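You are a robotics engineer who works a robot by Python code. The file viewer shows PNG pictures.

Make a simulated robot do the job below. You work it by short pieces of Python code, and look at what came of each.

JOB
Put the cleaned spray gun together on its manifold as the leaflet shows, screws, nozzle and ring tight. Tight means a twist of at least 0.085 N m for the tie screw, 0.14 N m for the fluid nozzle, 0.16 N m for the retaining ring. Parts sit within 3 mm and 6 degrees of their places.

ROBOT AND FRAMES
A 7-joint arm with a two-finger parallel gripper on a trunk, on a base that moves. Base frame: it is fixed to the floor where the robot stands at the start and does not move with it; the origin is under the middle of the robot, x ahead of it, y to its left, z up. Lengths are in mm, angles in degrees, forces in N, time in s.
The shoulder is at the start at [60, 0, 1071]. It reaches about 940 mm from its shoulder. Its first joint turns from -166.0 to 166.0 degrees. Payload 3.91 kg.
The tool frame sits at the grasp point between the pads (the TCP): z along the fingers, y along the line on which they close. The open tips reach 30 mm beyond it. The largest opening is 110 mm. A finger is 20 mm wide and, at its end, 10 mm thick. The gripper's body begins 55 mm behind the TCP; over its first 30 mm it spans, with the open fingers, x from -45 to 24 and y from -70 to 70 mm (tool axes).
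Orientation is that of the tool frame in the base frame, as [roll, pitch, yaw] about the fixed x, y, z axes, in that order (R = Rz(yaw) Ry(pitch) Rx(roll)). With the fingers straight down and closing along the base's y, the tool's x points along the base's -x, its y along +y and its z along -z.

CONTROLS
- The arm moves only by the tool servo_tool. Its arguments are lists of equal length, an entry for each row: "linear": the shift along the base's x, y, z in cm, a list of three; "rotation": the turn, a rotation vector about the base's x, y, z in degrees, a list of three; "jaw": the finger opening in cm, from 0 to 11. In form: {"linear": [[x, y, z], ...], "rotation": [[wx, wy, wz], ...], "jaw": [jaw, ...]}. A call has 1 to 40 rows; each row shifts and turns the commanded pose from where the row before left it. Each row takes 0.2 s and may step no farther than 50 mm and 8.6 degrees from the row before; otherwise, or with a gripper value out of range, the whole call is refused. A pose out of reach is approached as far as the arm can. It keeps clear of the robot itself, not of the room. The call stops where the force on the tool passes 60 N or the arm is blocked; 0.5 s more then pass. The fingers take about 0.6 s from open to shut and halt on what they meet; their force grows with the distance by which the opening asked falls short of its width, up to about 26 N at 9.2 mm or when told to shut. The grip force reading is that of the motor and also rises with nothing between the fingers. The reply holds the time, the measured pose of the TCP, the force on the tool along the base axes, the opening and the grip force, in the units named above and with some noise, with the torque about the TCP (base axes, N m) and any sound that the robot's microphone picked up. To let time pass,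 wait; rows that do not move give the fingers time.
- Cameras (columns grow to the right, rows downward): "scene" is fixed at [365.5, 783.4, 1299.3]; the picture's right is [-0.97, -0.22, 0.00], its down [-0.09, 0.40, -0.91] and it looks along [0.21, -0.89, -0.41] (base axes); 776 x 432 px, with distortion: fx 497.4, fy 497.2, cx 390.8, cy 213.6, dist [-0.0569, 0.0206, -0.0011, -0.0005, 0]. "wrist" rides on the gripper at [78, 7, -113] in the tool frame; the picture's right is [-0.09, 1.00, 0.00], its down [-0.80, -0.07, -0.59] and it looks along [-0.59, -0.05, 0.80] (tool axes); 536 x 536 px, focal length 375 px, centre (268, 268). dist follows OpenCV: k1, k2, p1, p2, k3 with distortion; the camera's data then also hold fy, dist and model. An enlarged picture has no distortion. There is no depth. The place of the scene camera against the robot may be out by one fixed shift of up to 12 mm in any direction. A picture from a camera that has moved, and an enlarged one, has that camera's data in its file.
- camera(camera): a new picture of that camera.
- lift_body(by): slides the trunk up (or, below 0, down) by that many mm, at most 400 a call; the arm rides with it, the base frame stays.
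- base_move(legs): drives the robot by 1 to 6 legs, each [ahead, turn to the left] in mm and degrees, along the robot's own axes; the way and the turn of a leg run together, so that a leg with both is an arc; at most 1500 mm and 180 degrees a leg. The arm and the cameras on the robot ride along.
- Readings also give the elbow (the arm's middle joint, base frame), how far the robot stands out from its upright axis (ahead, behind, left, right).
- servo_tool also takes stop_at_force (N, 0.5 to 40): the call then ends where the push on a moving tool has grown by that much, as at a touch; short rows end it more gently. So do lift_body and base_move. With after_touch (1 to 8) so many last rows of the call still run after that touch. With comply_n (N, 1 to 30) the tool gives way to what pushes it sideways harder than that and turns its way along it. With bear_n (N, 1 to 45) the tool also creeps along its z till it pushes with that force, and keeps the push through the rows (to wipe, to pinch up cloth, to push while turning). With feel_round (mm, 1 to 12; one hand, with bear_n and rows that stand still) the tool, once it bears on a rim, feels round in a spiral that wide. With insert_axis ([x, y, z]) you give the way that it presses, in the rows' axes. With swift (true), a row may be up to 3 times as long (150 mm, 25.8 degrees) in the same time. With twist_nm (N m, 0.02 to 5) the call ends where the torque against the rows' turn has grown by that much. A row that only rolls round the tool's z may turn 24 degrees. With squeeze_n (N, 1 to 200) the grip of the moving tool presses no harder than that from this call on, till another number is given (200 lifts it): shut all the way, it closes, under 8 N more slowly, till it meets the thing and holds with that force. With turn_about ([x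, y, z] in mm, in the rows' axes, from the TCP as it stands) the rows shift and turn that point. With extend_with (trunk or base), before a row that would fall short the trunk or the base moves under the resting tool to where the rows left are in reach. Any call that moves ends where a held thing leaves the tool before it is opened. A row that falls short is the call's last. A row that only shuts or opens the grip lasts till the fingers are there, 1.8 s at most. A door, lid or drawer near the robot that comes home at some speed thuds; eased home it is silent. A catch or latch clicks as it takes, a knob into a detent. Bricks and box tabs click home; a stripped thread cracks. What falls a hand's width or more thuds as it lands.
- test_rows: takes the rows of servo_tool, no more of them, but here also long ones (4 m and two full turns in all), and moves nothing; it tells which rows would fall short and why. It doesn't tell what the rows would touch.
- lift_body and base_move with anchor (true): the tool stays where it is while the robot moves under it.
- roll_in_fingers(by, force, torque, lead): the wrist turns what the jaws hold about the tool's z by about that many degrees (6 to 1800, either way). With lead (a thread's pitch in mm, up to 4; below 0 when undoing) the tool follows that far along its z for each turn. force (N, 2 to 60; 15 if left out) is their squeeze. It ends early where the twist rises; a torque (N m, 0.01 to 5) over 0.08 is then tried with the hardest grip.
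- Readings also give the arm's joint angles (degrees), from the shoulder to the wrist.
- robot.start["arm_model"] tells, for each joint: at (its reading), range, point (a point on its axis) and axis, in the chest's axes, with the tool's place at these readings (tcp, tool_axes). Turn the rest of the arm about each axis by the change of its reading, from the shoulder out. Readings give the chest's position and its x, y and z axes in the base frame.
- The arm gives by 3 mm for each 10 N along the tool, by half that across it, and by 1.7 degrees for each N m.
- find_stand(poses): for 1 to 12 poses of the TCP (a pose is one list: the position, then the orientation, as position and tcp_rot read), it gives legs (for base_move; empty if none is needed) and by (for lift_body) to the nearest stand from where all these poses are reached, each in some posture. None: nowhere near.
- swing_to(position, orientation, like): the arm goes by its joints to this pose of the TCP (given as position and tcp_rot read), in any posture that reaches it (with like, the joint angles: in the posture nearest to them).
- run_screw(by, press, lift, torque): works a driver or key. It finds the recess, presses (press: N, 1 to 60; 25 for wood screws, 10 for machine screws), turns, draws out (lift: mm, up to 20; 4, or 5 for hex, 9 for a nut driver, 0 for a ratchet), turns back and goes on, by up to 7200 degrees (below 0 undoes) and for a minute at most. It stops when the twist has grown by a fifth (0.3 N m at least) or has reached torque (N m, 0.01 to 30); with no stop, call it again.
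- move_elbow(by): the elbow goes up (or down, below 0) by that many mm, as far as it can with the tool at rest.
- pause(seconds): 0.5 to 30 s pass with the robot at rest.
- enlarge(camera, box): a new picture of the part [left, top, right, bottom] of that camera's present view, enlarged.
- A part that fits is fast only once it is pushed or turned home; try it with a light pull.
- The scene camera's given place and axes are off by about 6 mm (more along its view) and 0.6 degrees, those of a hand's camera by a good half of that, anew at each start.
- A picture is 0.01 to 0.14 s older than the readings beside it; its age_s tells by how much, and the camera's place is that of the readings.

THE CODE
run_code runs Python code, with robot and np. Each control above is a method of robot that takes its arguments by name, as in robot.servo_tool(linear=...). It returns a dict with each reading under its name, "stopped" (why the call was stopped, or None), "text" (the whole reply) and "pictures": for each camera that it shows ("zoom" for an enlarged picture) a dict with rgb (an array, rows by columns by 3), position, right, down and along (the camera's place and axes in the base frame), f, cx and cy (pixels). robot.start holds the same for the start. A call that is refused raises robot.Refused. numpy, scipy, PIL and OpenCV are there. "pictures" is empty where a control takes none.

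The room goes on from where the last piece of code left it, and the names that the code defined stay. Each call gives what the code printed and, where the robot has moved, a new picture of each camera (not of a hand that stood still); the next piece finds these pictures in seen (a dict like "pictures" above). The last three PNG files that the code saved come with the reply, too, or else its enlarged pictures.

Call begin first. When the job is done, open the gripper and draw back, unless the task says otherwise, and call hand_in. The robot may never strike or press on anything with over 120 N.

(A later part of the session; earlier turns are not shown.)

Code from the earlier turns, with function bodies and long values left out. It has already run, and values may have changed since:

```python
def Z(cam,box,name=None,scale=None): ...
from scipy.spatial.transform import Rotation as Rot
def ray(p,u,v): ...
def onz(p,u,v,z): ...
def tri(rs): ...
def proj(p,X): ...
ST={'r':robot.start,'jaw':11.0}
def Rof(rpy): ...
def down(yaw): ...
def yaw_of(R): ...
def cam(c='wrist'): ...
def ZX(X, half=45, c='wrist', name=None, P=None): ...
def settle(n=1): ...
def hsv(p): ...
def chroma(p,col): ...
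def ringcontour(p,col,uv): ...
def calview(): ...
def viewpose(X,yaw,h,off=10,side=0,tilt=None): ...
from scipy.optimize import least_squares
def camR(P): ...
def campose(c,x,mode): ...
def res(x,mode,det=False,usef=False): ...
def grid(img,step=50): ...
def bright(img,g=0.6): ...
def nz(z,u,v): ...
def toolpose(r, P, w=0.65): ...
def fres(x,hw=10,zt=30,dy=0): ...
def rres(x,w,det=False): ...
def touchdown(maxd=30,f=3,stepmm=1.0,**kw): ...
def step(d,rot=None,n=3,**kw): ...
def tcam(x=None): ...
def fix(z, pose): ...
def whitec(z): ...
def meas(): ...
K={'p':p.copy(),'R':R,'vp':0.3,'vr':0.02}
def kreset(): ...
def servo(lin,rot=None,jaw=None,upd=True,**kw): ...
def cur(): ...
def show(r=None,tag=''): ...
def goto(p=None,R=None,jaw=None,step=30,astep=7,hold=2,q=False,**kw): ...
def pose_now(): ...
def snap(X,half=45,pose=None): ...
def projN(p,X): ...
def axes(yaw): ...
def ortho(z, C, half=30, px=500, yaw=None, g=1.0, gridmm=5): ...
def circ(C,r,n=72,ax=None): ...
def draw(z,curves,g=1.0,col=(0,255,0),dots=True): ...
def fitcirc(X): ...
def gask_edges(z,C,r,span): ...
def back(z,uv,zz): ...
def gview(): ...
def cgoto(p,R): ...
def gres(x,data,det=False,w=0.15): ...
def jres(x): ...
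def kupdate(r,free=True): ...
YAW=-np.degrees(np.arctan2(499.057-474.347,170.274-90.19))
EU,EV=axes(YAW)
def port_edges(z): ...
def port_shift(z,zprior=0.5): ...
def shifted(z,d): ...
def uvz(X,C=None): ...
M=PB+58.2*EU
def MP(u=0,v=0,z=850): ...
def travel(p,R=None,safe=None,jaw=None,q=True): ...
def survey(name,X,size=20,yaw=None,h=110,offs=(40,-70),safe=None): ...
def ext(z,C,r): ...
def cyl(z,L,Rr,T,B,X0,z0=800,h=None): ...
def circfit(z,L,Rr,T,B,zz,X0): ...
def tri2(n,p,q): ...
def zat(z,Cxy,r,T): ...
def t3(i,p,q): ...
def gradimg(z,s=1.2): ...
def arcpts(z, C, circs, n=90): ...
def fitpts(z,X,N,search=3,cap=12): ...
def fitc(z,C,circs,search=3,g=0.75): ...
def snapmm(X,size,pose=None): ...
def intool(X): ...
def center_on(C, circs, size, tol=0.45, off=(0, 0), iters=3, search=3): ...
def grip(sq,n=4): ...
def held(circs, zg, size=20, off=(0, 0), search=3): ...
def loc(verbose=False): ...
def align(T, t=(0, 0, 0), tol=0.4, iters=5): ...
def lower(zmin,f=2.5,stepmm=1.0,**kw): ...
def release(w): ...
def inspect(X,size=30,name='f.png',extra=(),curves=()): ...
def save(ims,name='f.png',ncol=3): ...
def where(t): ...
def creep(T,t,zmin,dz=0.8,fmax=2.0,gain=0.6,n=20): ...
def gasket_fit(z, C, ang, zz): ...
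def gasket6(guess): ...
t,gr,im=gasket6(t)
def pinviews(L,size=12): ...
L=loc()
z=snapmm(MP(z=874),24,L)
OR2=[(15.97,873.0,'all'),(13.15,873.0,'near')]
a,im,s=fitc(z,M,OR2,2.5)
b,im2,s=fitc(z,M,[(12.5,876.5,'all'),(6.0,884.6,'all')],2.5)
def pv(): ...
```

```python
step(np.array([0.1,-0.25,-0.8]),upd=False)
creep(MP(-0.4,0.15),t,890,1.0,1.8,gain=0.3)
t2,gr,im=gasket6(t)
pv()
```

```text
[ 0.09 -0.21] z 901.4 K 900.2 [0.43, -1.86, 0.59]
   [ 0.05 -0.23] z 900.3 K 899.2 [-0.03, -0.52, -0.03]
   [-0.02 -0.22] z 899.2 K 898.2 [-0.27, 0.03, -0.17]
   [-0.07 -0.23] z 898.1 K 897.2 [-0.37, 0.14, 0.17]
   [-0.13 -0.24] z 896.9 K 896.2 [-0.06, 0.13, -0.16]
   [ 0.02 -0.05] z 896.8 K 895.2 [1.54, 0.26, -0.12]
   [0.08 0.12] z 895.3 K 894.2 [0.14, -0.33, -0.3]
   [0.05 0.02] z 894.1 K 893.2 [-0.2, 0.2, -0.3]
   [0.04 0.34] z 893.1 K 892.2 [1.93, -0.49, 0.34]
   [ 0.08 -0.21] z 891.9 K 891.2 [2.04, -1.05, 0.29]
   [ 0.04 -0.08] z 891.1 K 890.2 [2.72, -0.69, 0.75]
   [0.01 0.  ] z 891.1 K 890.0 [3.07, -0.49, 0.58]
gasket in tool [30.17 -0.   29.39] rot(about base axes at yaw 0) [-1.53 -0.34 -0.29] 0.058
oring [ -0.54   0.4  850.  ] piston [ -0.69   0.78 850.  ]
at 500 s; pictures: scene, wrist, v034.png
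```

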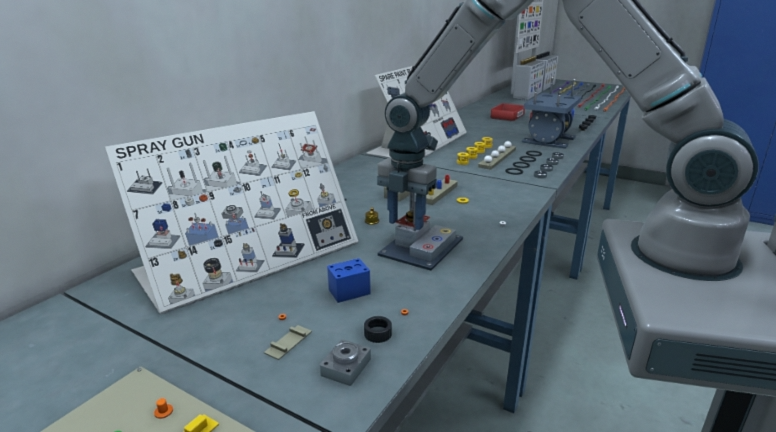

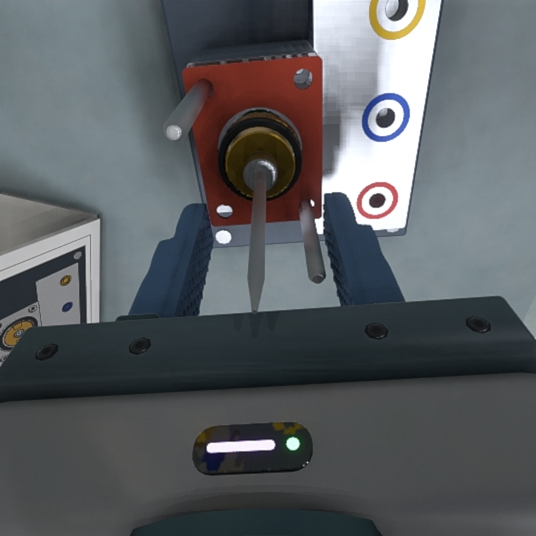

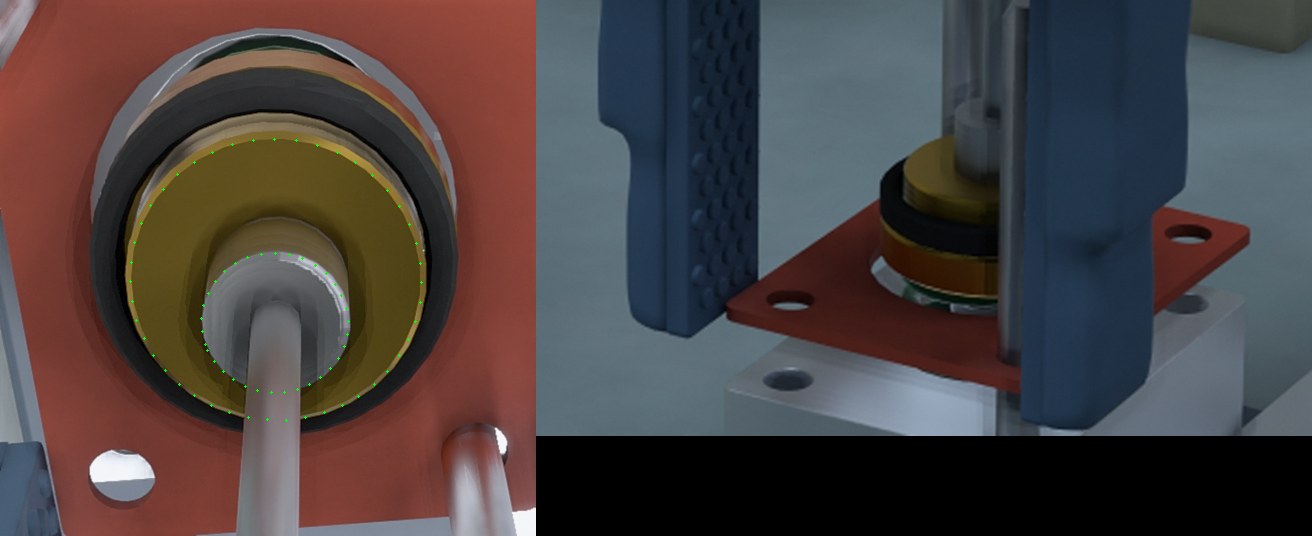

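```python
step(0.8*EU+[0,0,-1],upd=False)
creep(M,t,879.5,1.5,1.0,gain=0.4)
release(6.0)
goto([K['p'][0],K['p'][1],920],step=8,q=True)
goto([K['p'][0],K['p'][1],1005],step=15)
L=loc(); z=snapmm(MP(z=860),48,L)
save([draw(z,[circ(MP(z=851.5),17)]+[circ(MP(a,b,851.5),3.4,16) for a in(-18,18) for b in(-25,25)],0.8),ZX(MP(z=880),28,'scene')['rgb']])
```

```text
[ 0.49 -0.25] z 889.8 K 889.0 [0.73, -0.32, -0.03]
   [-0.15  0.42] z 888.8 K 887.5 [-0.03, 0.11, 0.09]
   [-0.22  0.39] z 887.2 K 886.0 [0.12, -0.12, -0.04]
   [-0.19  0.01] z 885.8 K 884.5 [0.03, -0.04, 0.14]
   [-0.26 -0.04] z 884.2 K 883.0 [-0.1, -0.26, 0.15]
   [ 0.17 -0.3 ] z 882.6 K 881.5 [-0.33, -0.6, -0.02]
   [ 0.15 -0.33] z 881.4 K 880.0 [-0.14, -0.4, 0.31]
   [ 0.15 -0.33] z 881.4 K 879.5 [0.14, -0.33, 0.28]
 t 512.3 p [552.0, -117.9, 1004.1] K [ 551.4 -118.3 1004.9] yaw 73.1 tilt(0.1,-0.1) F [-0.02, -0.24, 0.51] T [0.0, 0.03, 0.01] w 59.6 g 0.0
at 512 s; pictures: scene, wrist, v035.png
```

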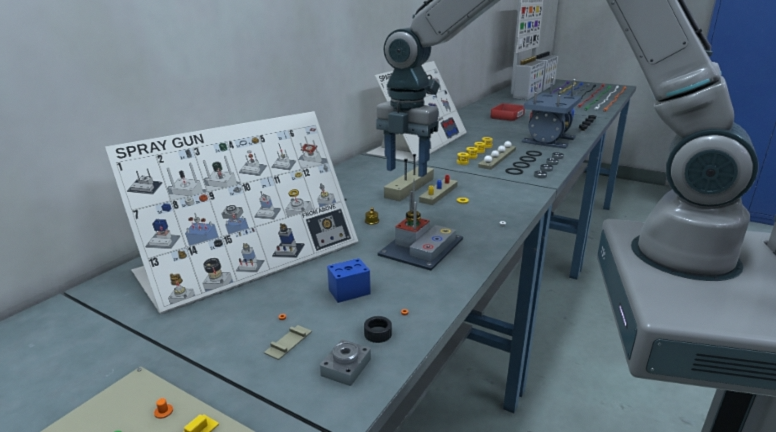

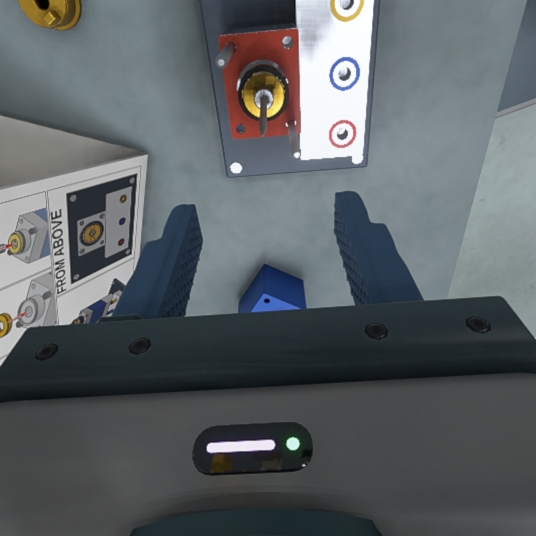

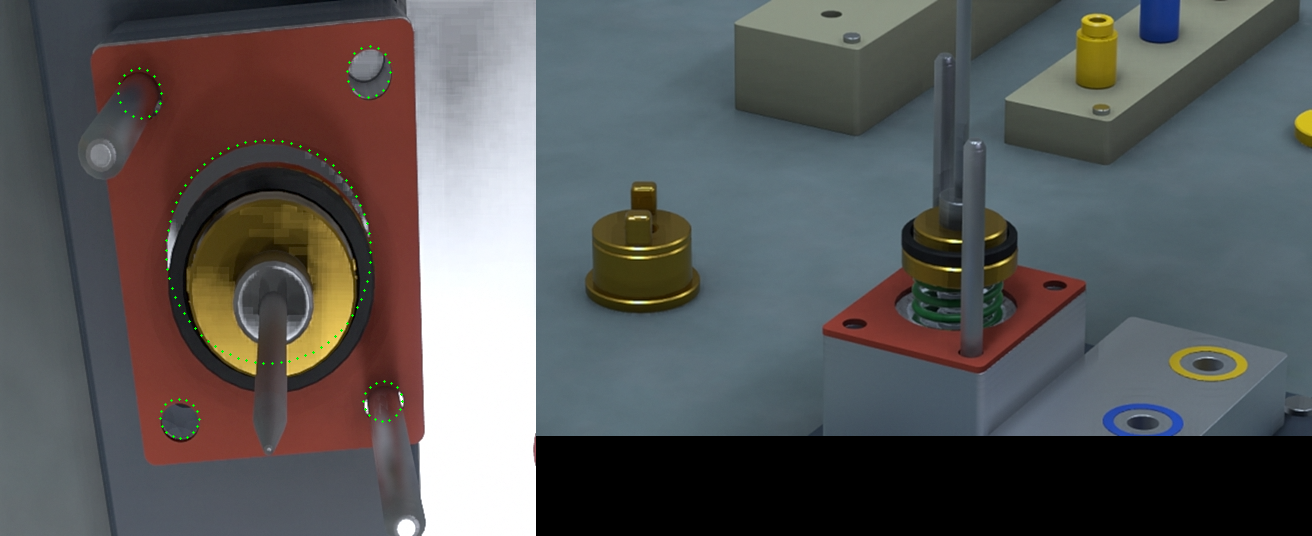

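```python
def pistonpos():
    L=loc(); z=snapmm(MP(z=876),24,L)
    a,im,s=fitc(z,M,[(15.97,872.5,'all')],2.5); b,im2,s=fitc(z,M,[(12.5,876.5,'all'),(6.0,884.6,'all')],2.5)
    zt=snapmm(MP(z=950),12,L)
    print('yaw',round(yaw_of(L[1])-YAW),'oring',uvz(a,M),'piston',uvz(b,M))
    return im,im2,draw(zt,[np.array([MP(z=zz) for zz in range(930,956,2)])],0.8)
ims=list(pistonpos())
goto([M[0],M[1],1005],down(YAW),q=True)
ims+=list(pistonpos())
save(ims)
```

```text
yaw 90 oring [ -0.68  -0.04 850.  ] piston [ -0.9    0.56 850.  ]
yaw 0 oring [ -0.23  -0.09 850.  ] piston [ -0.54  -0.11 850.  ]
at 516 s; pictures: scene, wrist, v036.png
```

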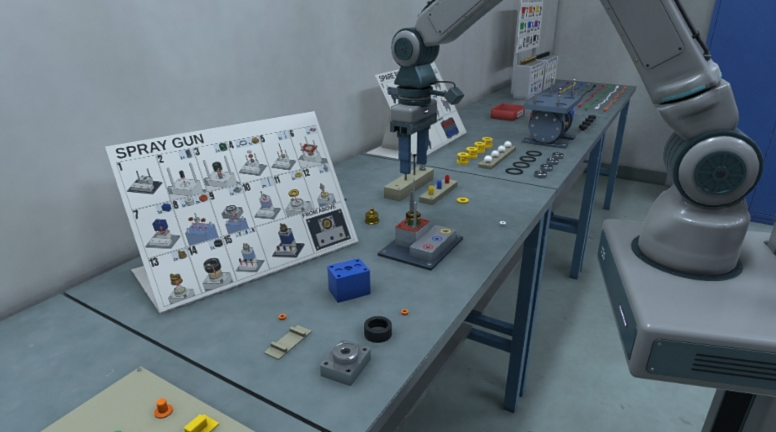

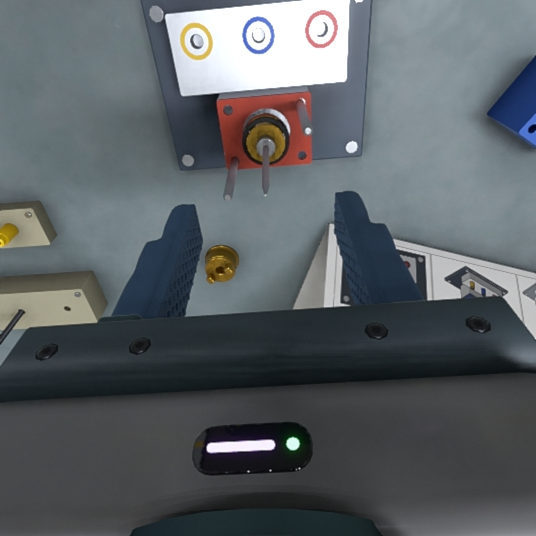

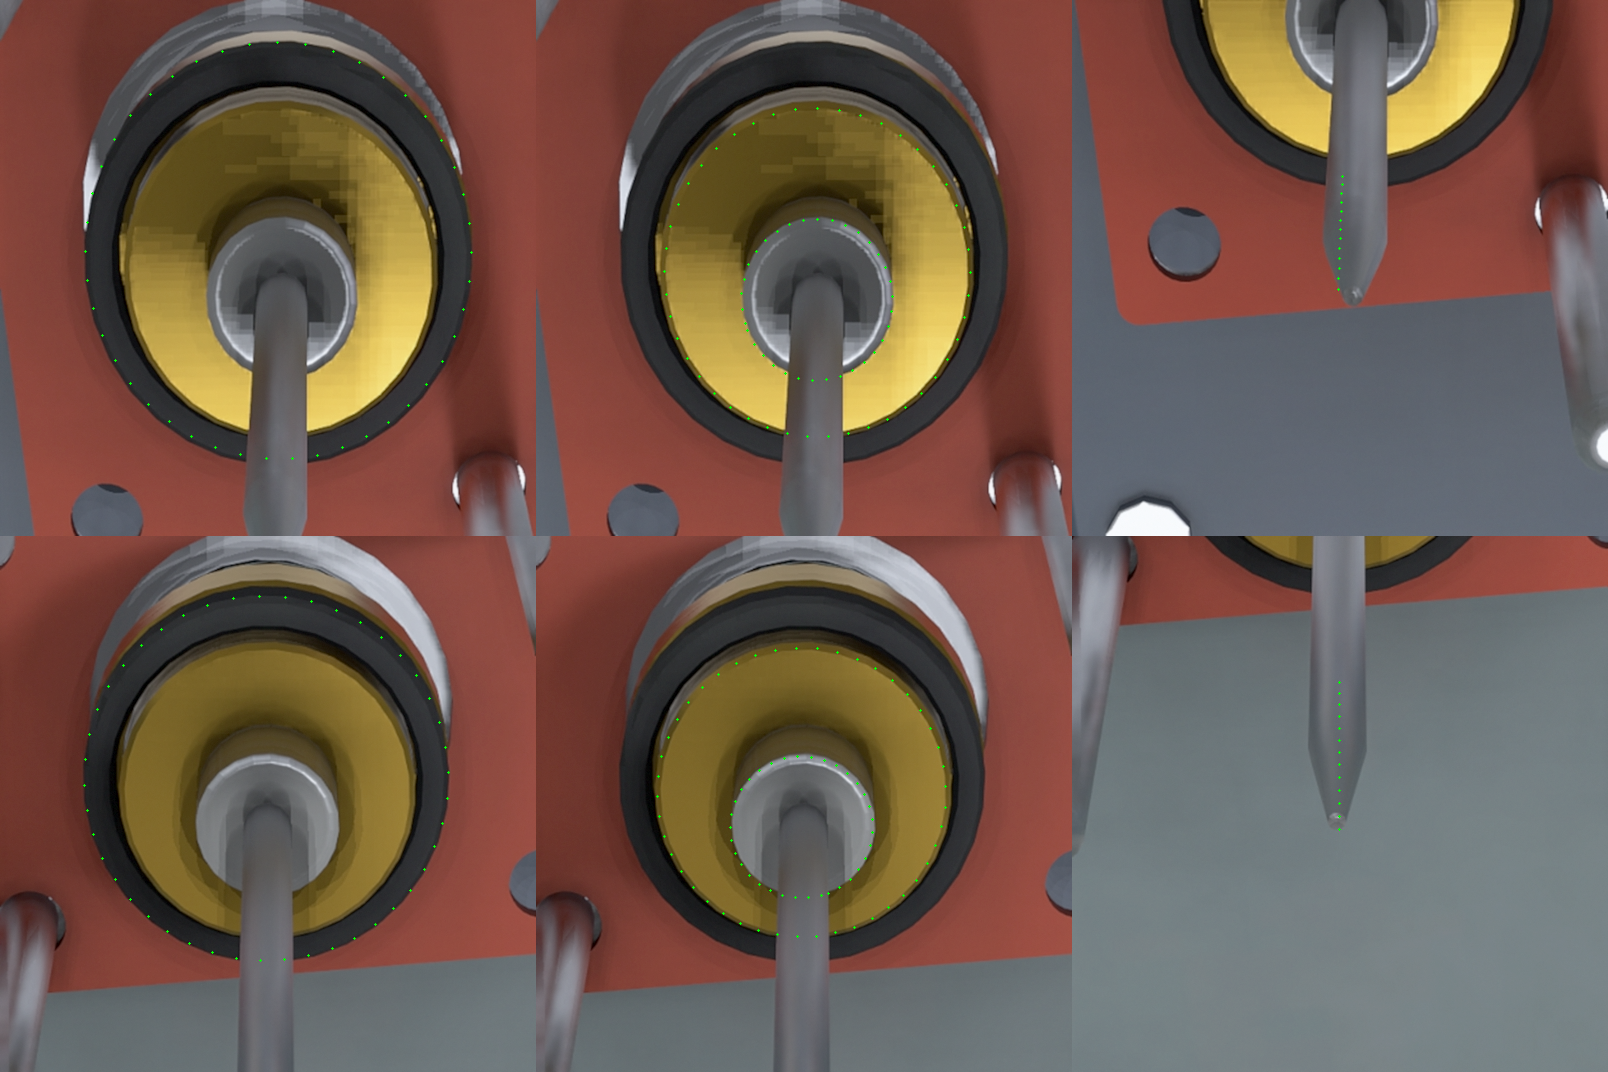

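```python
goto([M[0],M[1],1005],down(YAW+90),jaw=2.2,q=True)
L=align(MP(0.2,0),(0,0,0),0.6)
goto([K['p'][0],K['p'][1],909.5],step=12)
L=align(MP(0.25,0),(0,0,0),0.3,iters=7)
save([ZX(MP(z=880),14,'scene')['rgb']])
```

```text
loc [0.58 0.05 0.21 1.42 0.03] 3 0.026
  err uv [ 0.06 -0.45] z 1005.6 yaw 90.05
 t 520.9 p [542.9, -147.7, 909.2] K [ 542.  -147.3  909. ] yaw 72.8 tilt(-0.0,-0.1) F [0.13, 0.18, -0.01] T [0.03, 0.01, -0.01] w 22.0 g 0.0 
  loc [-0.45  0.52  0.68  1.43 -0.05] 3 0.026
  err uv [ 1.13 -0.42] z 909.7 yaw 89.91
  loc [ 0.37  0.19  0.64  1.43 -0.05] 3 0.028
  err uv [-0.88  0.08] z 909.7 yaw 89.92
  loc [ 0.18  0.61  0.57  1.44 -0.04] 3 0.026
  err uv [ 0.3  -0.35] z 909.6 yaw 89.92
  loc [-0.04  0.9   0.53  1.44 -0.05] 3 0.027
  err uv [ 0.39 -0.32] z 909.6 yaw 89.91
  loc [ 0.11  0.22  1.48  1.44 -0.05] 3 0.027
  err uv [-0.22  0.51] z 910.5 yaw 89.91
  loc [ 0.13 -0.15  1.43  1.43 -0.05] 3 0.028
  err uv [-0.2  0.5] z 910.5 yaw 89.92
  loc [ 0.02  0.5   1.38  1.43 -0.04] 3 0.025
  err uv [ 0.24 -0.44] z 910.4 yaw 89.92
at 526 s; pictures: scene, wrist, v037.png
```

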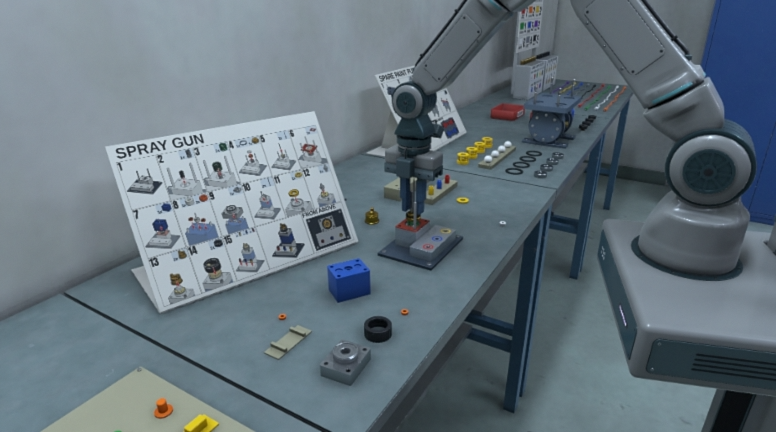

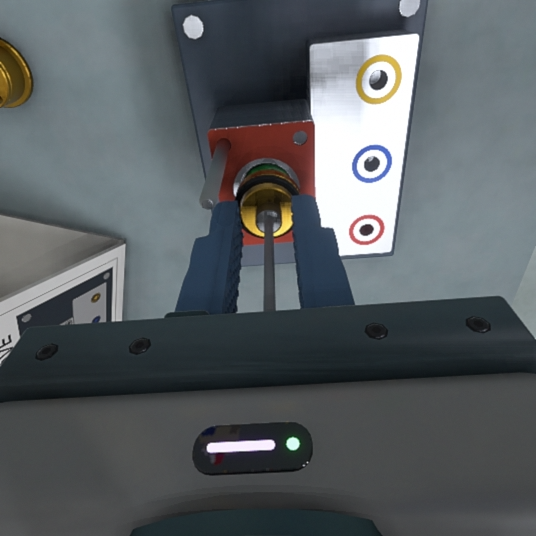

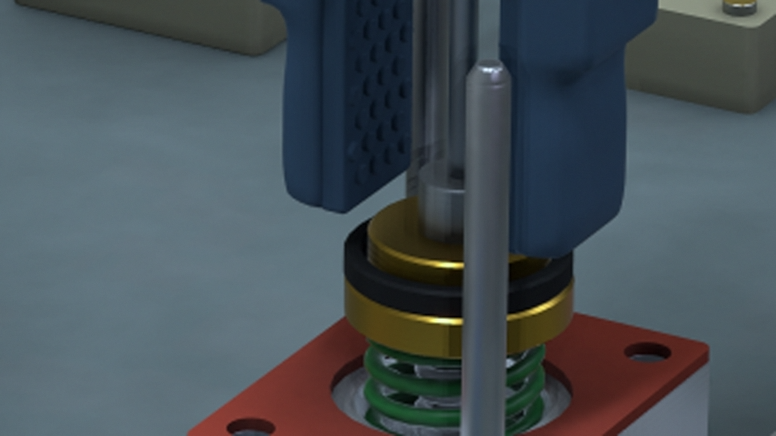

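```python
servo([[0,0,0]]*3,jaw=1.6)
grip(3)
release(2.2)
goto([K['p'][0],K['p'][1],1005],step=15)
ims=list(pistonpos())
save(ims[1:]+[ZX(MP(z=880),14,'scene')['rgb']])
```

```text
grip t 529.4 p [543.5, -146.4, 908.1] K [ 542.4 -147.5  909. ] yaw 72.8 tilt(-0.0,-0.1) F [-0.03, -0.06, 0.1] T [-0.02, -0.01, -0.01] w 11.6 g 2.8 
 t 533.5 p [543.2, -146.9, 1005.1] K [ 542.4 -147.4 1005.1] yaw 72.8 tilt(-0.0,-0.1) F [-0.05, 0.26, 0.52] T [-0.01, -0.02, 0.02] w 22.1 g 0.0 
yaw 90 oring [ -0.26  -1.54 850.  ] piston [  0.05   0.65 850.  ]
at 534 s; pictures: scene, wrist, v038.png
```

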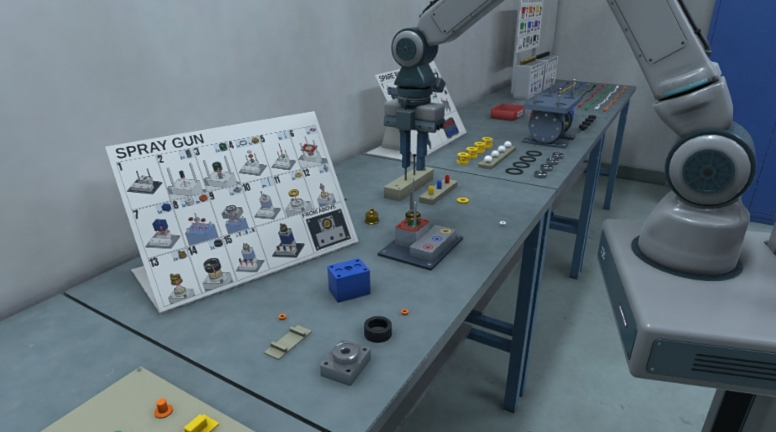

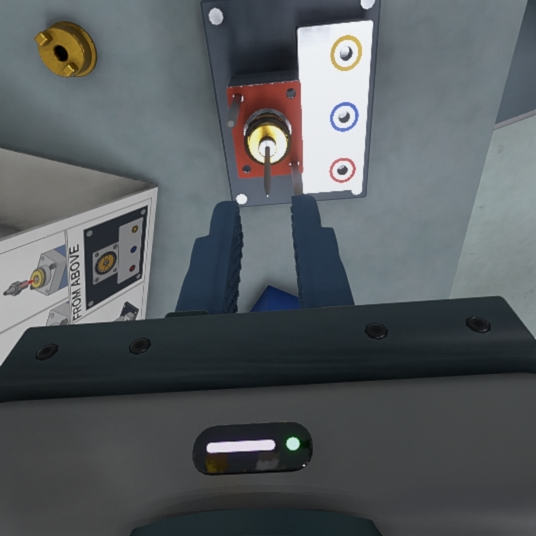

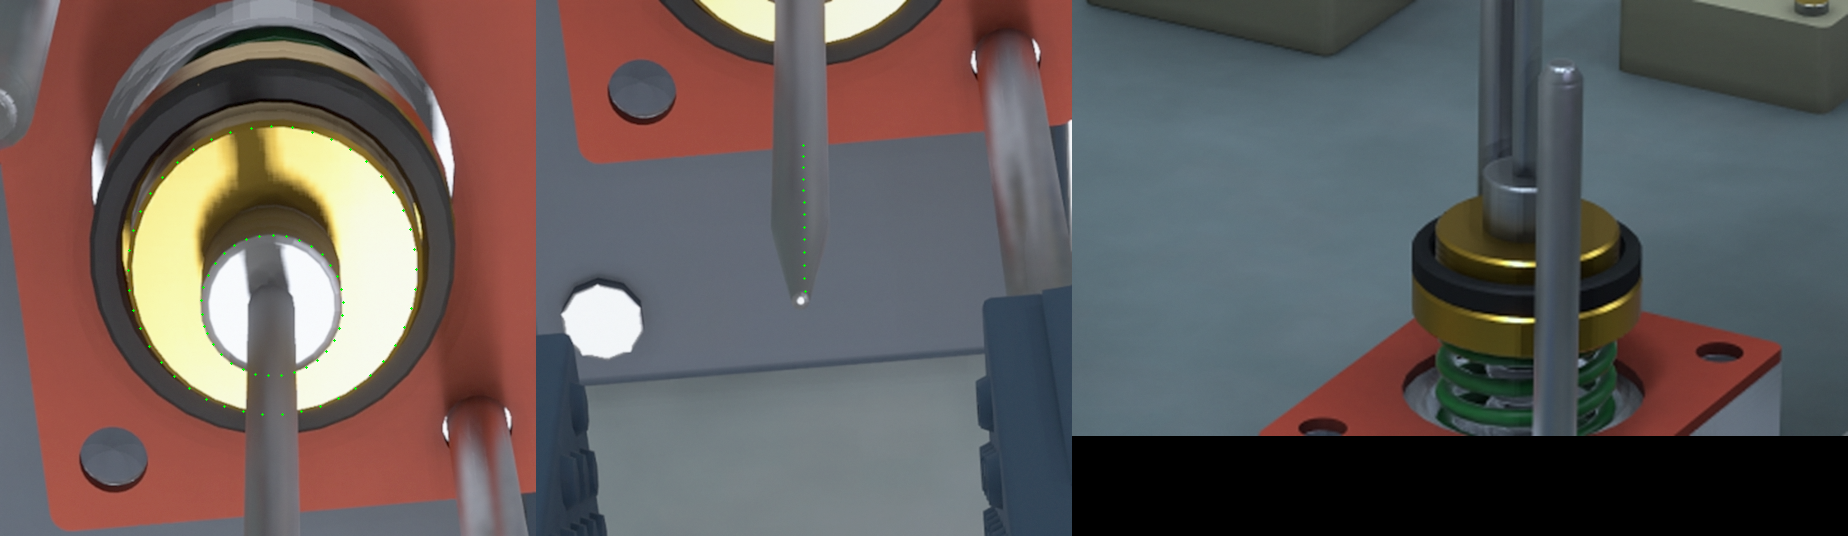

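```python
def blockfit(z,C,ang,zz,feats,search=2.5,g=0.7,scale=False):
    # feats: (a along long axis, b, r, dz) ; returns centre, angle, scale
    ea,eb=axes(ang); C=np.array([C[0],C[1],zz]); A=[];B=[];cur_=[]
    Xa,Na=arcpts(z,C,[(r,zz+dz,'all',a*ea+b*eb) for a,b,r,dz in feats]); d,_=fitpts(z,Xa,Na,search); C=C+d
    for a,b,r,dz in feats:
        X,N=arcpts(z,C,[(r,zz+dz,'all',a*ea+b*eb)]); uv=projN(z,X)
        if uv.min()<0 or uv.max()>535: continue
        d,s=fitpts(z,X,N,1.05); A.append([a,b]); B.append((C+a*ea+b*eb+d)[:2]); cur_.append(X+d)
    A=np.array(A);B=np.array(B)
    def f(x):
        ea,eb=axes(x[2]); return (x[:2]+x[3]*(A[:,:1]*ea[:2]+A[:,1:]*eb[:2])-B).ravel()
    s=least_squares(f,[C[0],C[1],ang,1],loss='cauchy',f_scale=0.15)
    print('  block',s.x.round(3),'res',np.abs(s.fun).max().round(2))
    return np.array([s.x[0],s.x[1],zz]),s.x[2],s.x[3],draw(z,cur_,g)
BF=[(sa*25,sb*18,3.4,0) for sa in(-1,1) for sb in(-1,1)]+[(0,0,7.55,0),(18,0,6.6,0),(-18,0,6.6,0)]
C=np.array([618.7,60.4,850]); ang=39.57
travel([C[0],C[1],920],down(ang-90),safe=1005,jaw=8.5)
z=snapmm(C,45); C,ang,s_,im=blockfit(z,C,ang,850,BF)
goto([C[0],C[1],858],down(ang-90),step=12)
z=snapmm(C,45); C,ang,s_,im2=blockfit(z,C,ang,850,BF); print(intool(C))
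save([im,im2])
```

```text
block [619.014  59.55   39.505   1.001] res 0.05
 t 540.0 p [619.4, 60.2, 857.5] K [619.   59.5 858. ] yaw -50.4 tilt(0.3,0.1) F [-0.05, 0.25, -0.33] T [-0.03, -0.02, 0.0] w 84.8 g 0.1 
  block [619.653  59.858  39.528   1.008] res 0.08
[-0.103  0.738  8.004]
at 540 s; pictures: scene, wrist, v039.png
```

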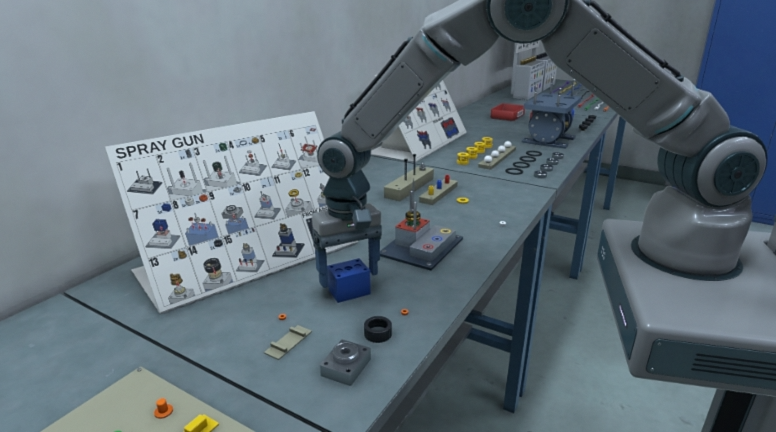

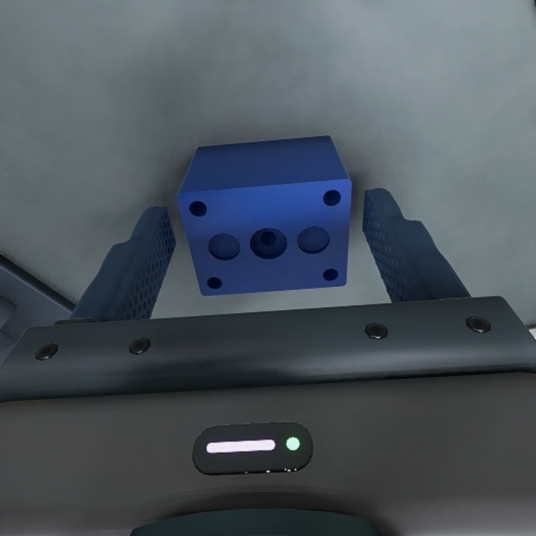

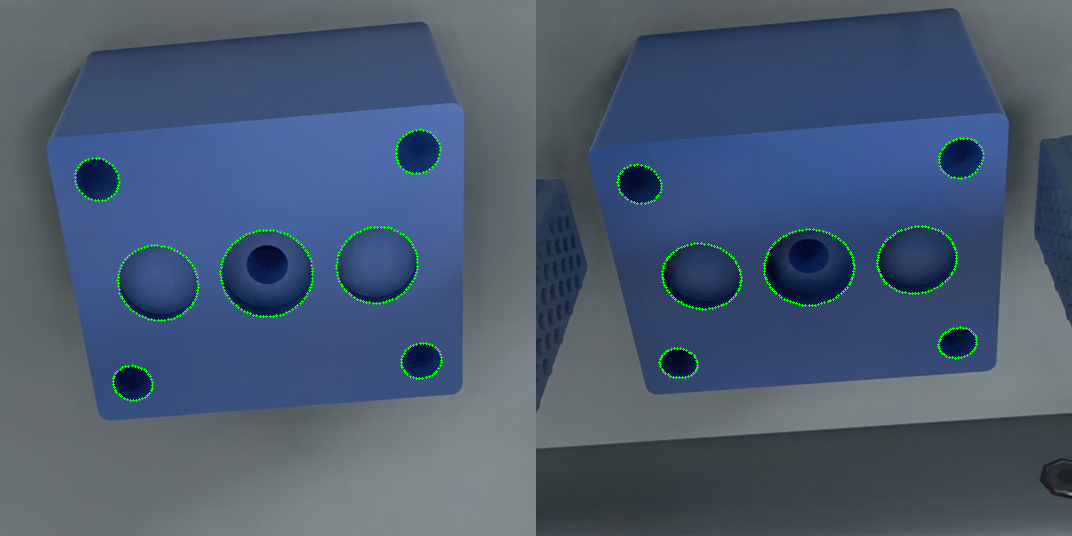

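```python
step(K['R'].apply([0.5,0.8,0]),upd=False)
servo([[0,0,0]]*3,jaw=7.0)
grip(200); zg=K['p'][2]
goto([K['p'][0],K['p'][1],zg+10],step=3,q=True)
goto([K['p'][0],K['p'][1],zg+60],step=12)
def held6(feats,guess,ang=90,size=45):
    pose=(np.zeros(3),down(0)); C=pose[1].apply(guess); z=snapmm(C,size,pose)
    C,ang,s_,im=blockfit(z,C,ang,C[2],feats); ea,eb=axes(ang); obs=[]
    for a,b,r,dz in feats:
        c=C+s_*(a*ea+b*eb)+[0,0,dz]
        X,N=arcpts(z,c,[(r*s_,c[2],'all')]); d,s=fitpts(z,X,N,0.75); obs.append(projN(z,c+d)[0])
    Pm=np.array([[a,b,dz] for a,b,r,dz in feats],float); obs=np.array(obs)
    def f(x):
        Rg=Rot.from_rotvec([x[3],x[4],0],degrees=True)*Rot.from_euler('z',x[5],degrees=True)
        return (projN(z,x[:3]+Rg.apply(Pm))-obs).ravel()
    s=least_squares(f,np.r_[C,0,0,ang],loss='soft_l1',f_scale=0.5)
    Rg=Rot.from_rotvec([s.x[3],s.x[4],0],degrees=True)*Rot.from_euler('z',s.x[5],degrees=True)
    tt=pose[1].inv().apply(s.x[:3]); Rt=pose[1].inv()*Rg
    print('in tool',tt.round(2),'tilt',s.x[3:5].round(2),'ang',s.x[5].round(2),'res px',np.abs(s.fun).max().round(2))
    return tt,Rt,im,z,s.x
tt,Rt,im,z,x=held6(BF,[0,0,7.2])
def boxedges(x,h):
    Rg=Rot.from_rotvec([x[3],x[4],0],degrees=True)*Rot.from_euler('z',x[5],degrees=True); E=[]
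    for zz in (0,-h):
        for b in (-25,25): E.append(x[:3]+Rg.apply([[a,b,zz] for a in np.linspace(-30,30,13)]))
    return E
save([im,draw(z,boxedges(x,50),0.7),ZX(K['p']-[0,0,30],35,'scene')['rgb']])
```

```text
grip t 544.4 p [619.6, 61.2, 858.1] K [619.3  60.4 858. ] yaw -50.4 tilt(0.4,0.0) F [-0.47, -0.19, 0.54] T [0.08, 0.08, -0.02] w 64.0 g 26.2 
 t 547.2 p [620.1, 59.0, 918.2] K [619.3  60.4 918. ] yaw -50.4 tilt(0.4,0.0) F [0.14, -0.04, -2.64] T [0.02, -0.03, 0.02] w 64.0 g 25.5 
  block [-0.162 -0.096 90.066  0.994] res 0.11
in tool [-0.23 -0.09  7.82] tilt [-0.33  0.22] ang 89.97 res px 0.53
at 547 s; pictures: scene, wrist, v040.png
```

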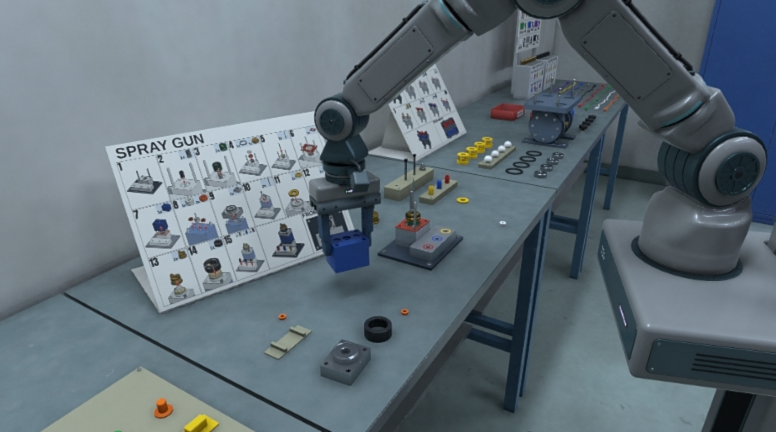

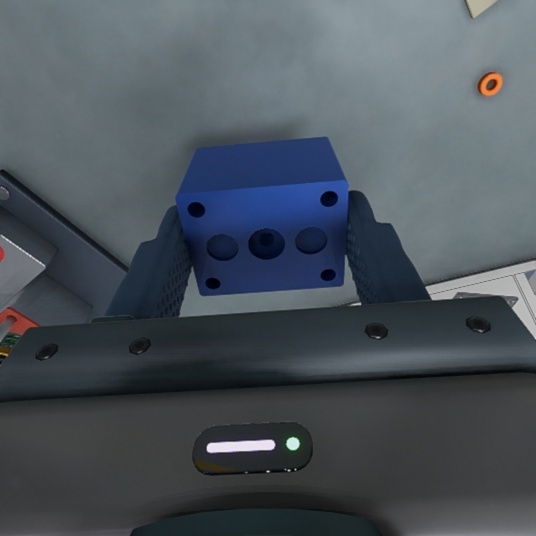

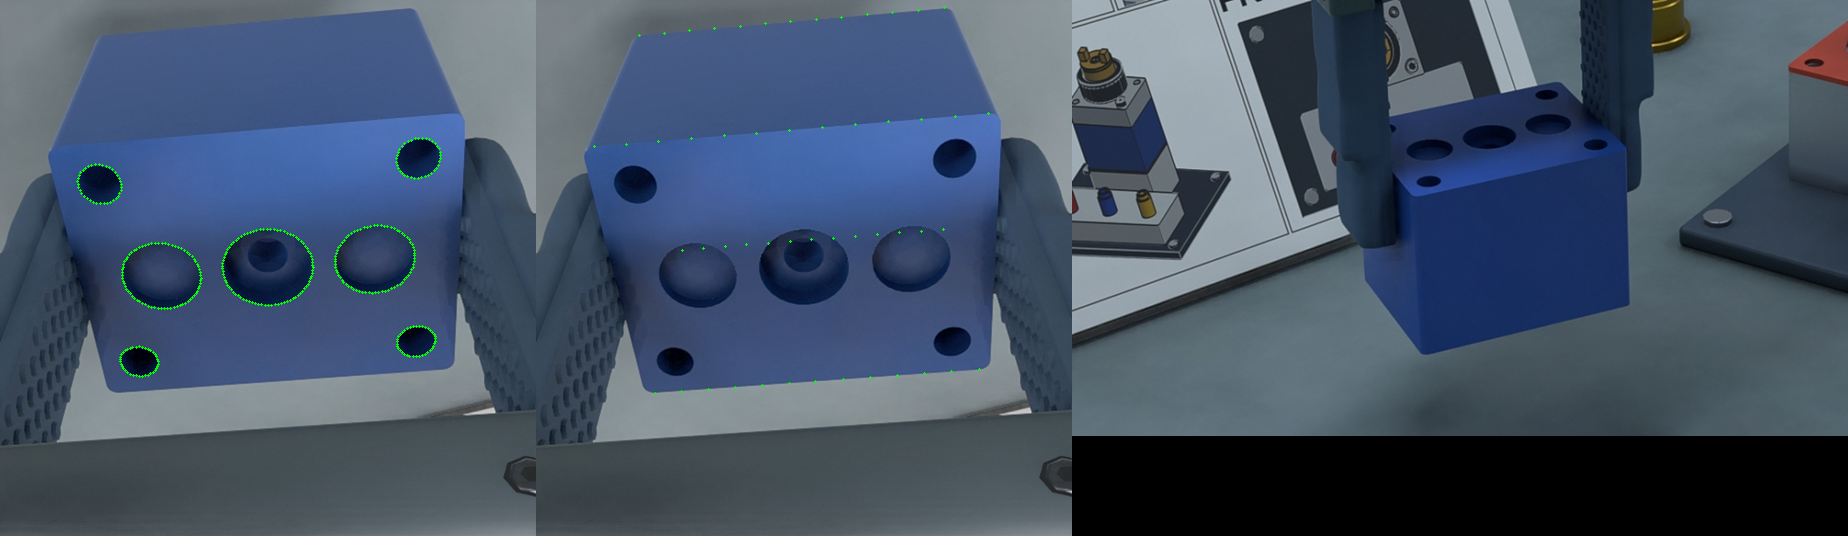

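```python
tb=np.array([-0.15,-0.2,57.8])
travel([M[0],M[1],1040],down(YAW),safe=1040)
for i in range(3):
    step([0,0,-3],upd=False); kupdate(ST['r']); print(Rof(ST['r']['tcp_rot']).as_matrix()[:,2]*57.3,K['obsR'].as_matrix()[:,2]*57.3)
goto([K['p'][0],K['p'][1],1020],down(YAW))
L=align(M,tb,0.7)
r=goto([K['p'][0],K['p'][1],976],step=3,stop_at_force=2)
L=align(M,tb,0.4)
tt,Rt,im,z,x=held6(BF,tt)
save([im,grid(ZX(MP(z=905),20,'scene')['rgb'])])
```

```text
[  0.226  -0.281 -57.299] [  0.262  -0.291 -57.299]
[  0.226  -0.281 -57.299] [  0.274  -0.309 -57.299]
[  0.226  -0.281 -57.299] [  0.196  -0.35  -57.299]
 t 553.9 p [541.9, -146.2, 1020.3] K [ 543.  -146.9 1020. ] yaw -16.8 tilt(-0.0,0.3) F [0.07, 0.13, -3.47] T [-0.02, -0.02, -0.03] w 64.0 g 26.1 
  loc [0.27 1.14 0.63 1.42 0.33] 3 0.029
  err uv [-0.56 -1.67] z 1020.6 yaw 0.33
  loc [0.1  0.81 0.44 1.42 0.32] 3 0.03
  err uv [0.07 0.36] z 1020.4 yaw 0.32
 t 558.3 p [541.6, -147.9, 977.2] K [ 542.  -148.3  976. ] yaw -16.9 tilt(-0.0,0.3) F [-0.35, -0.22, -3.2] T [0.04, -0.03, 0.0] w 64.0 g 25.9 
  loc [0.18 0.8  1.35 1.43 0.3 ] 3 0.03
  err uv [-0.01  0.34] z 977.4 yaw 0.3
  block [ 0.238 -0.141 90.139  0.999] res 0.2
in tool [-0.18 -0.12  7.73] tilt [-0.27  0.37] ang 90.08 res px 0.6
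at 558 s; pictures: scene, wrist, v041.png
```

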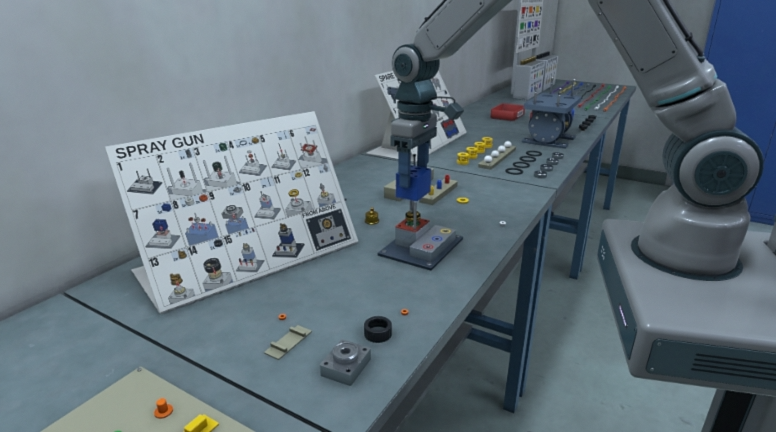

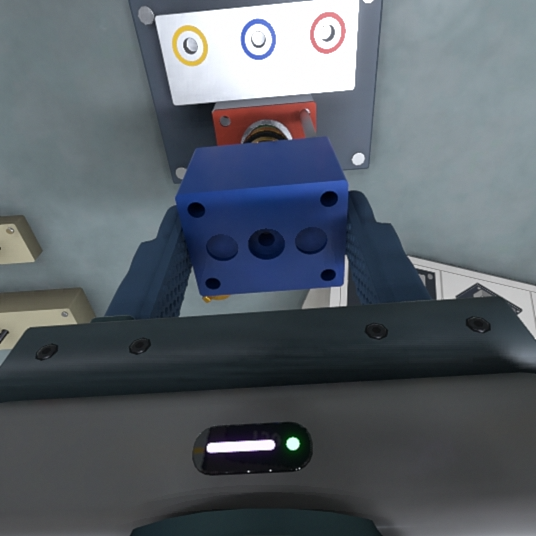

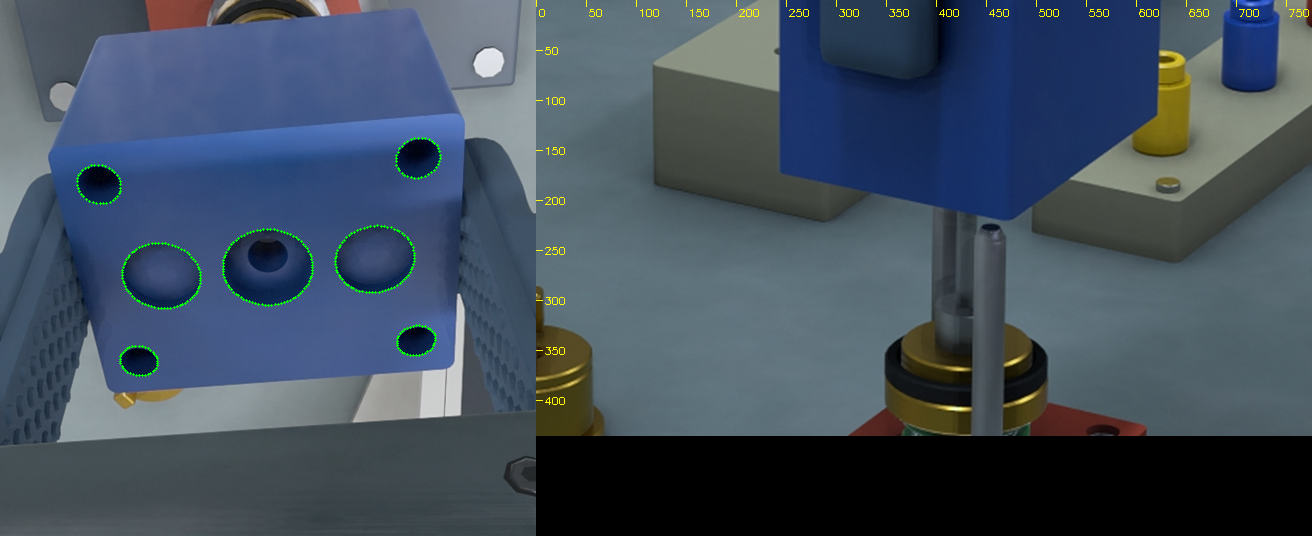

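```python
step([0,0,0],[0,0,-0.35],upd=False); K['R']=down(YAW)
creep(M,tb,964,1.2,-1.0,gain=0.5)
print(ST['r']['tcp_rot'])
```

```text
[-0.33  0.35] z 977.0 K 976.0 [0.23, -0.15, -3.25]
   [0.34 0.87] z 975.8 K 974.8 [-0.22, 0.05, -2.78]
   [0.15 0.83] z 974.6 K 973.6 [0.25, 0.05, -2.73]
   [-0.38 -0.65] z 973.4 K 972.4 [-0.28, 0.18, -3.02]
   [ 0.29 -0.11] z 972.2 K 971.2 [0.15, -0.03, -3.18]
   [ 0.08 -0.15] z 971.0 K 970.0 [0.24, 0.07, -3.42]
   [-0.22  0.07] z 969.9 K 968.8 [-0.54, 0.88, -3.16]
   [-0.22  0.16] z 968.9 K 967.6 [-0.39, 0.46, -2.69]
   [-0.22  0.2 ] z 967.7 K 966.4 [-0.69, 0.32, -2.92]
   [-0.07 -0.52] z 966.4 K 965.2 [0.11, -0.42, -3.27]
   [ 0.42 -0.23] z 965.1 K 964.0 [0.45, -0.14, -3.21]
[179.6, 0.1, 162.7]
at 568 s; pictures: scene, wrist, 1571_zoom.png, 1572_zoom.png, 1573_zoom.png
```

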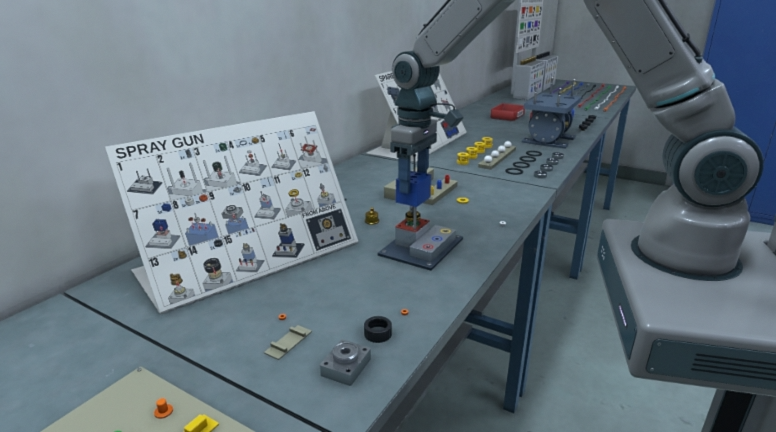

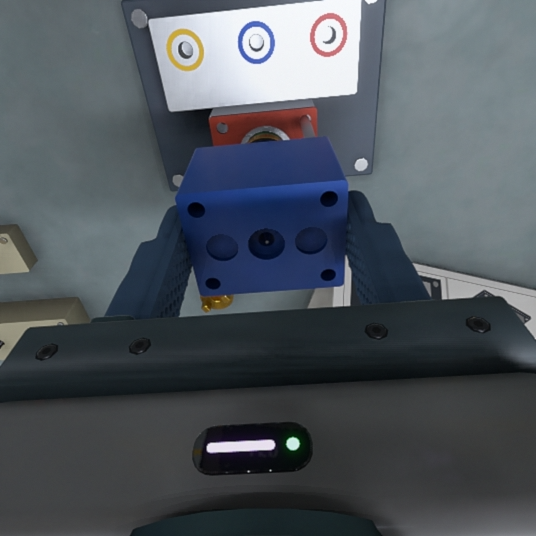

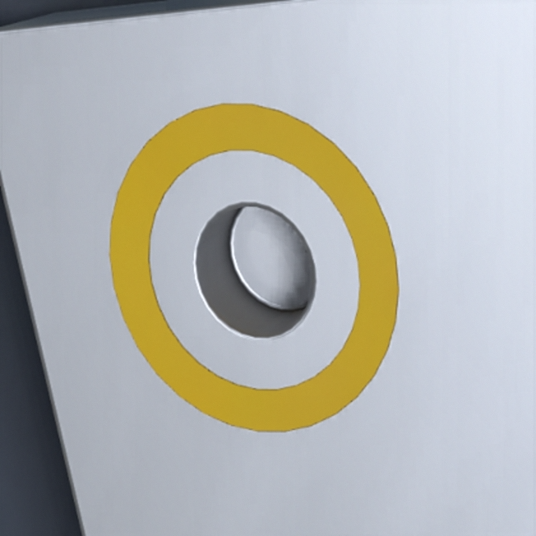

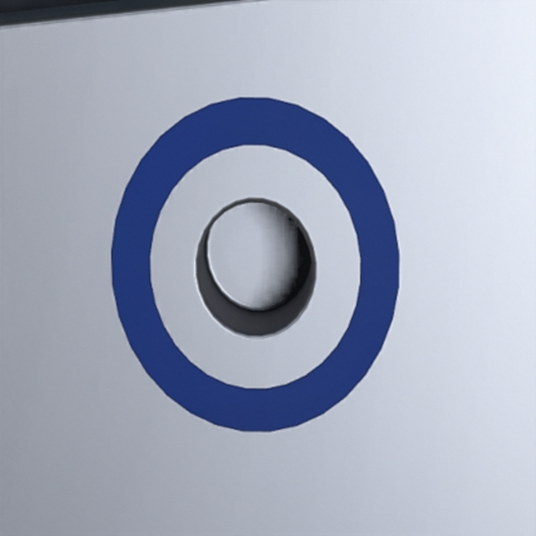

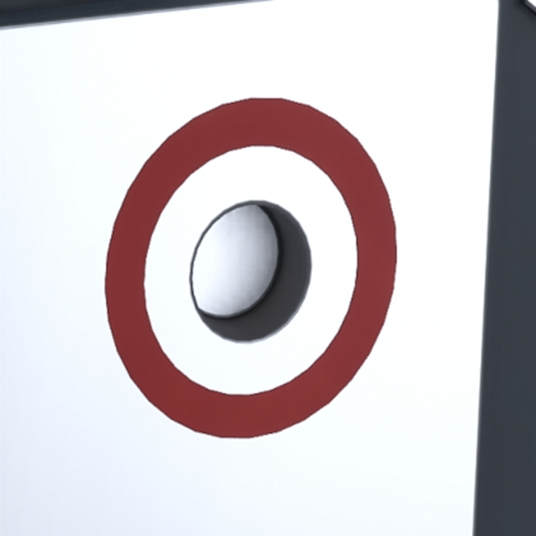

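```python
creep(M,tb,936,3.0,-1.0,gain=0.4)
if ST['r']['mean force'][2]<-1: creep(M,tb,920,1.0,-1.3,gain=0.4)
z=inspect(MP(z=890),45)
```

```text
[ 0.42 -0.22] z 965.1 K 964.0 [0.45, -0.14, -3.21]
   [-0.25  0.12] z 961.9 K 961.0 [0.19, 0.65, -3.34]
   [0.2  0.13] z 959.1 K 958.0 [0.14, 0.71, -3.24]
   [-0.12  0.23] z 956.3 K 955.0 [0.12, 0.37, -3.4]
   [-0.18  0.08] z 953.1 K 952.0 [-0.28, 0.11, -3.19]
   [0.39 0.23] z 950.4 K 949.0 [0.2, -0.21, -3.04]
   [0.12 0.16] z 947.2 K 946.0 [0.05, -0.27, -3.56]
   [-0.14  0.11] z 944.7 K 943.0 [0.12, 0.2, -3.16]
   [-0.21  0.03] z 941.5 K 940.0 [0.09, 0.01, -3.66]
   [0.46 0.27] z 938.2 K 937.0 [0.01, 0.2, -3.45]
   [0.16 0.21] z 936.7 K 936.0 [0.07, 0.43, -2.86]
   [0.16 0.21] z 936.7 K 936.0 [0.07, 0.43, -2.86]
   [-0.06  0.1 ] z 935.5 K 935.0 [-0.17, -0.11, -3.04]
   [-0.1  0.1] z 935.6 K 934.0 [-0.42, -0.03, -3.05]
   [-0.2   0.05] z 934.4 K 933.0 [-0.15, 0.17, -3.31]
   [-0.18 -0.04] z 933.2 K 932.0 [-0.6, 0.43, -3.24]
   [-0.19 -0.12] z 932.1 K 931.0 [-0.89, 0.11, -2.69]
   [-0.19 -0.16] z 930.9 K 930.0 [-0.72, 0.21, -2.89]
   [0.38 0.3 ] z 929.7 K 929.0 [0.12, 0.19, -3.05]
   [0.21 0.25] z 928.6 K 928.0 [0.27, 0.02, -3.33]
   [ 0.31 -0.39] z 928.3 K 927.0 [-0.24, -0.44, -2.97]
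   [-0.14 -0.38] z 926.9 K 926.0 [0.33, -0.22, -3.24]
   [-0.21 -0.38] z 925.7 K 925.0 [0.0, -0.03, -3.24]
   [ 0.18 -0.05] z 925.4 K 924.0 [0.14, 0.15, -3.11]
   [-0.17 -0.13] z 923.9 K 923.0 [0.02, -0.07, -3.31]
   [0.45 0.3 ] z 922.7 K 922.0 [0.13, -0.17, -3.31]
   [0.28 0.28] z 921.4 K 921.0 [0.21, -0.09, -3.27]
   [0.04 0.2 ] z 921.3 K 920.0 [0.29, -0.25, -3.34]
at 592 s; pictures: scene, wrist, v042.png
```

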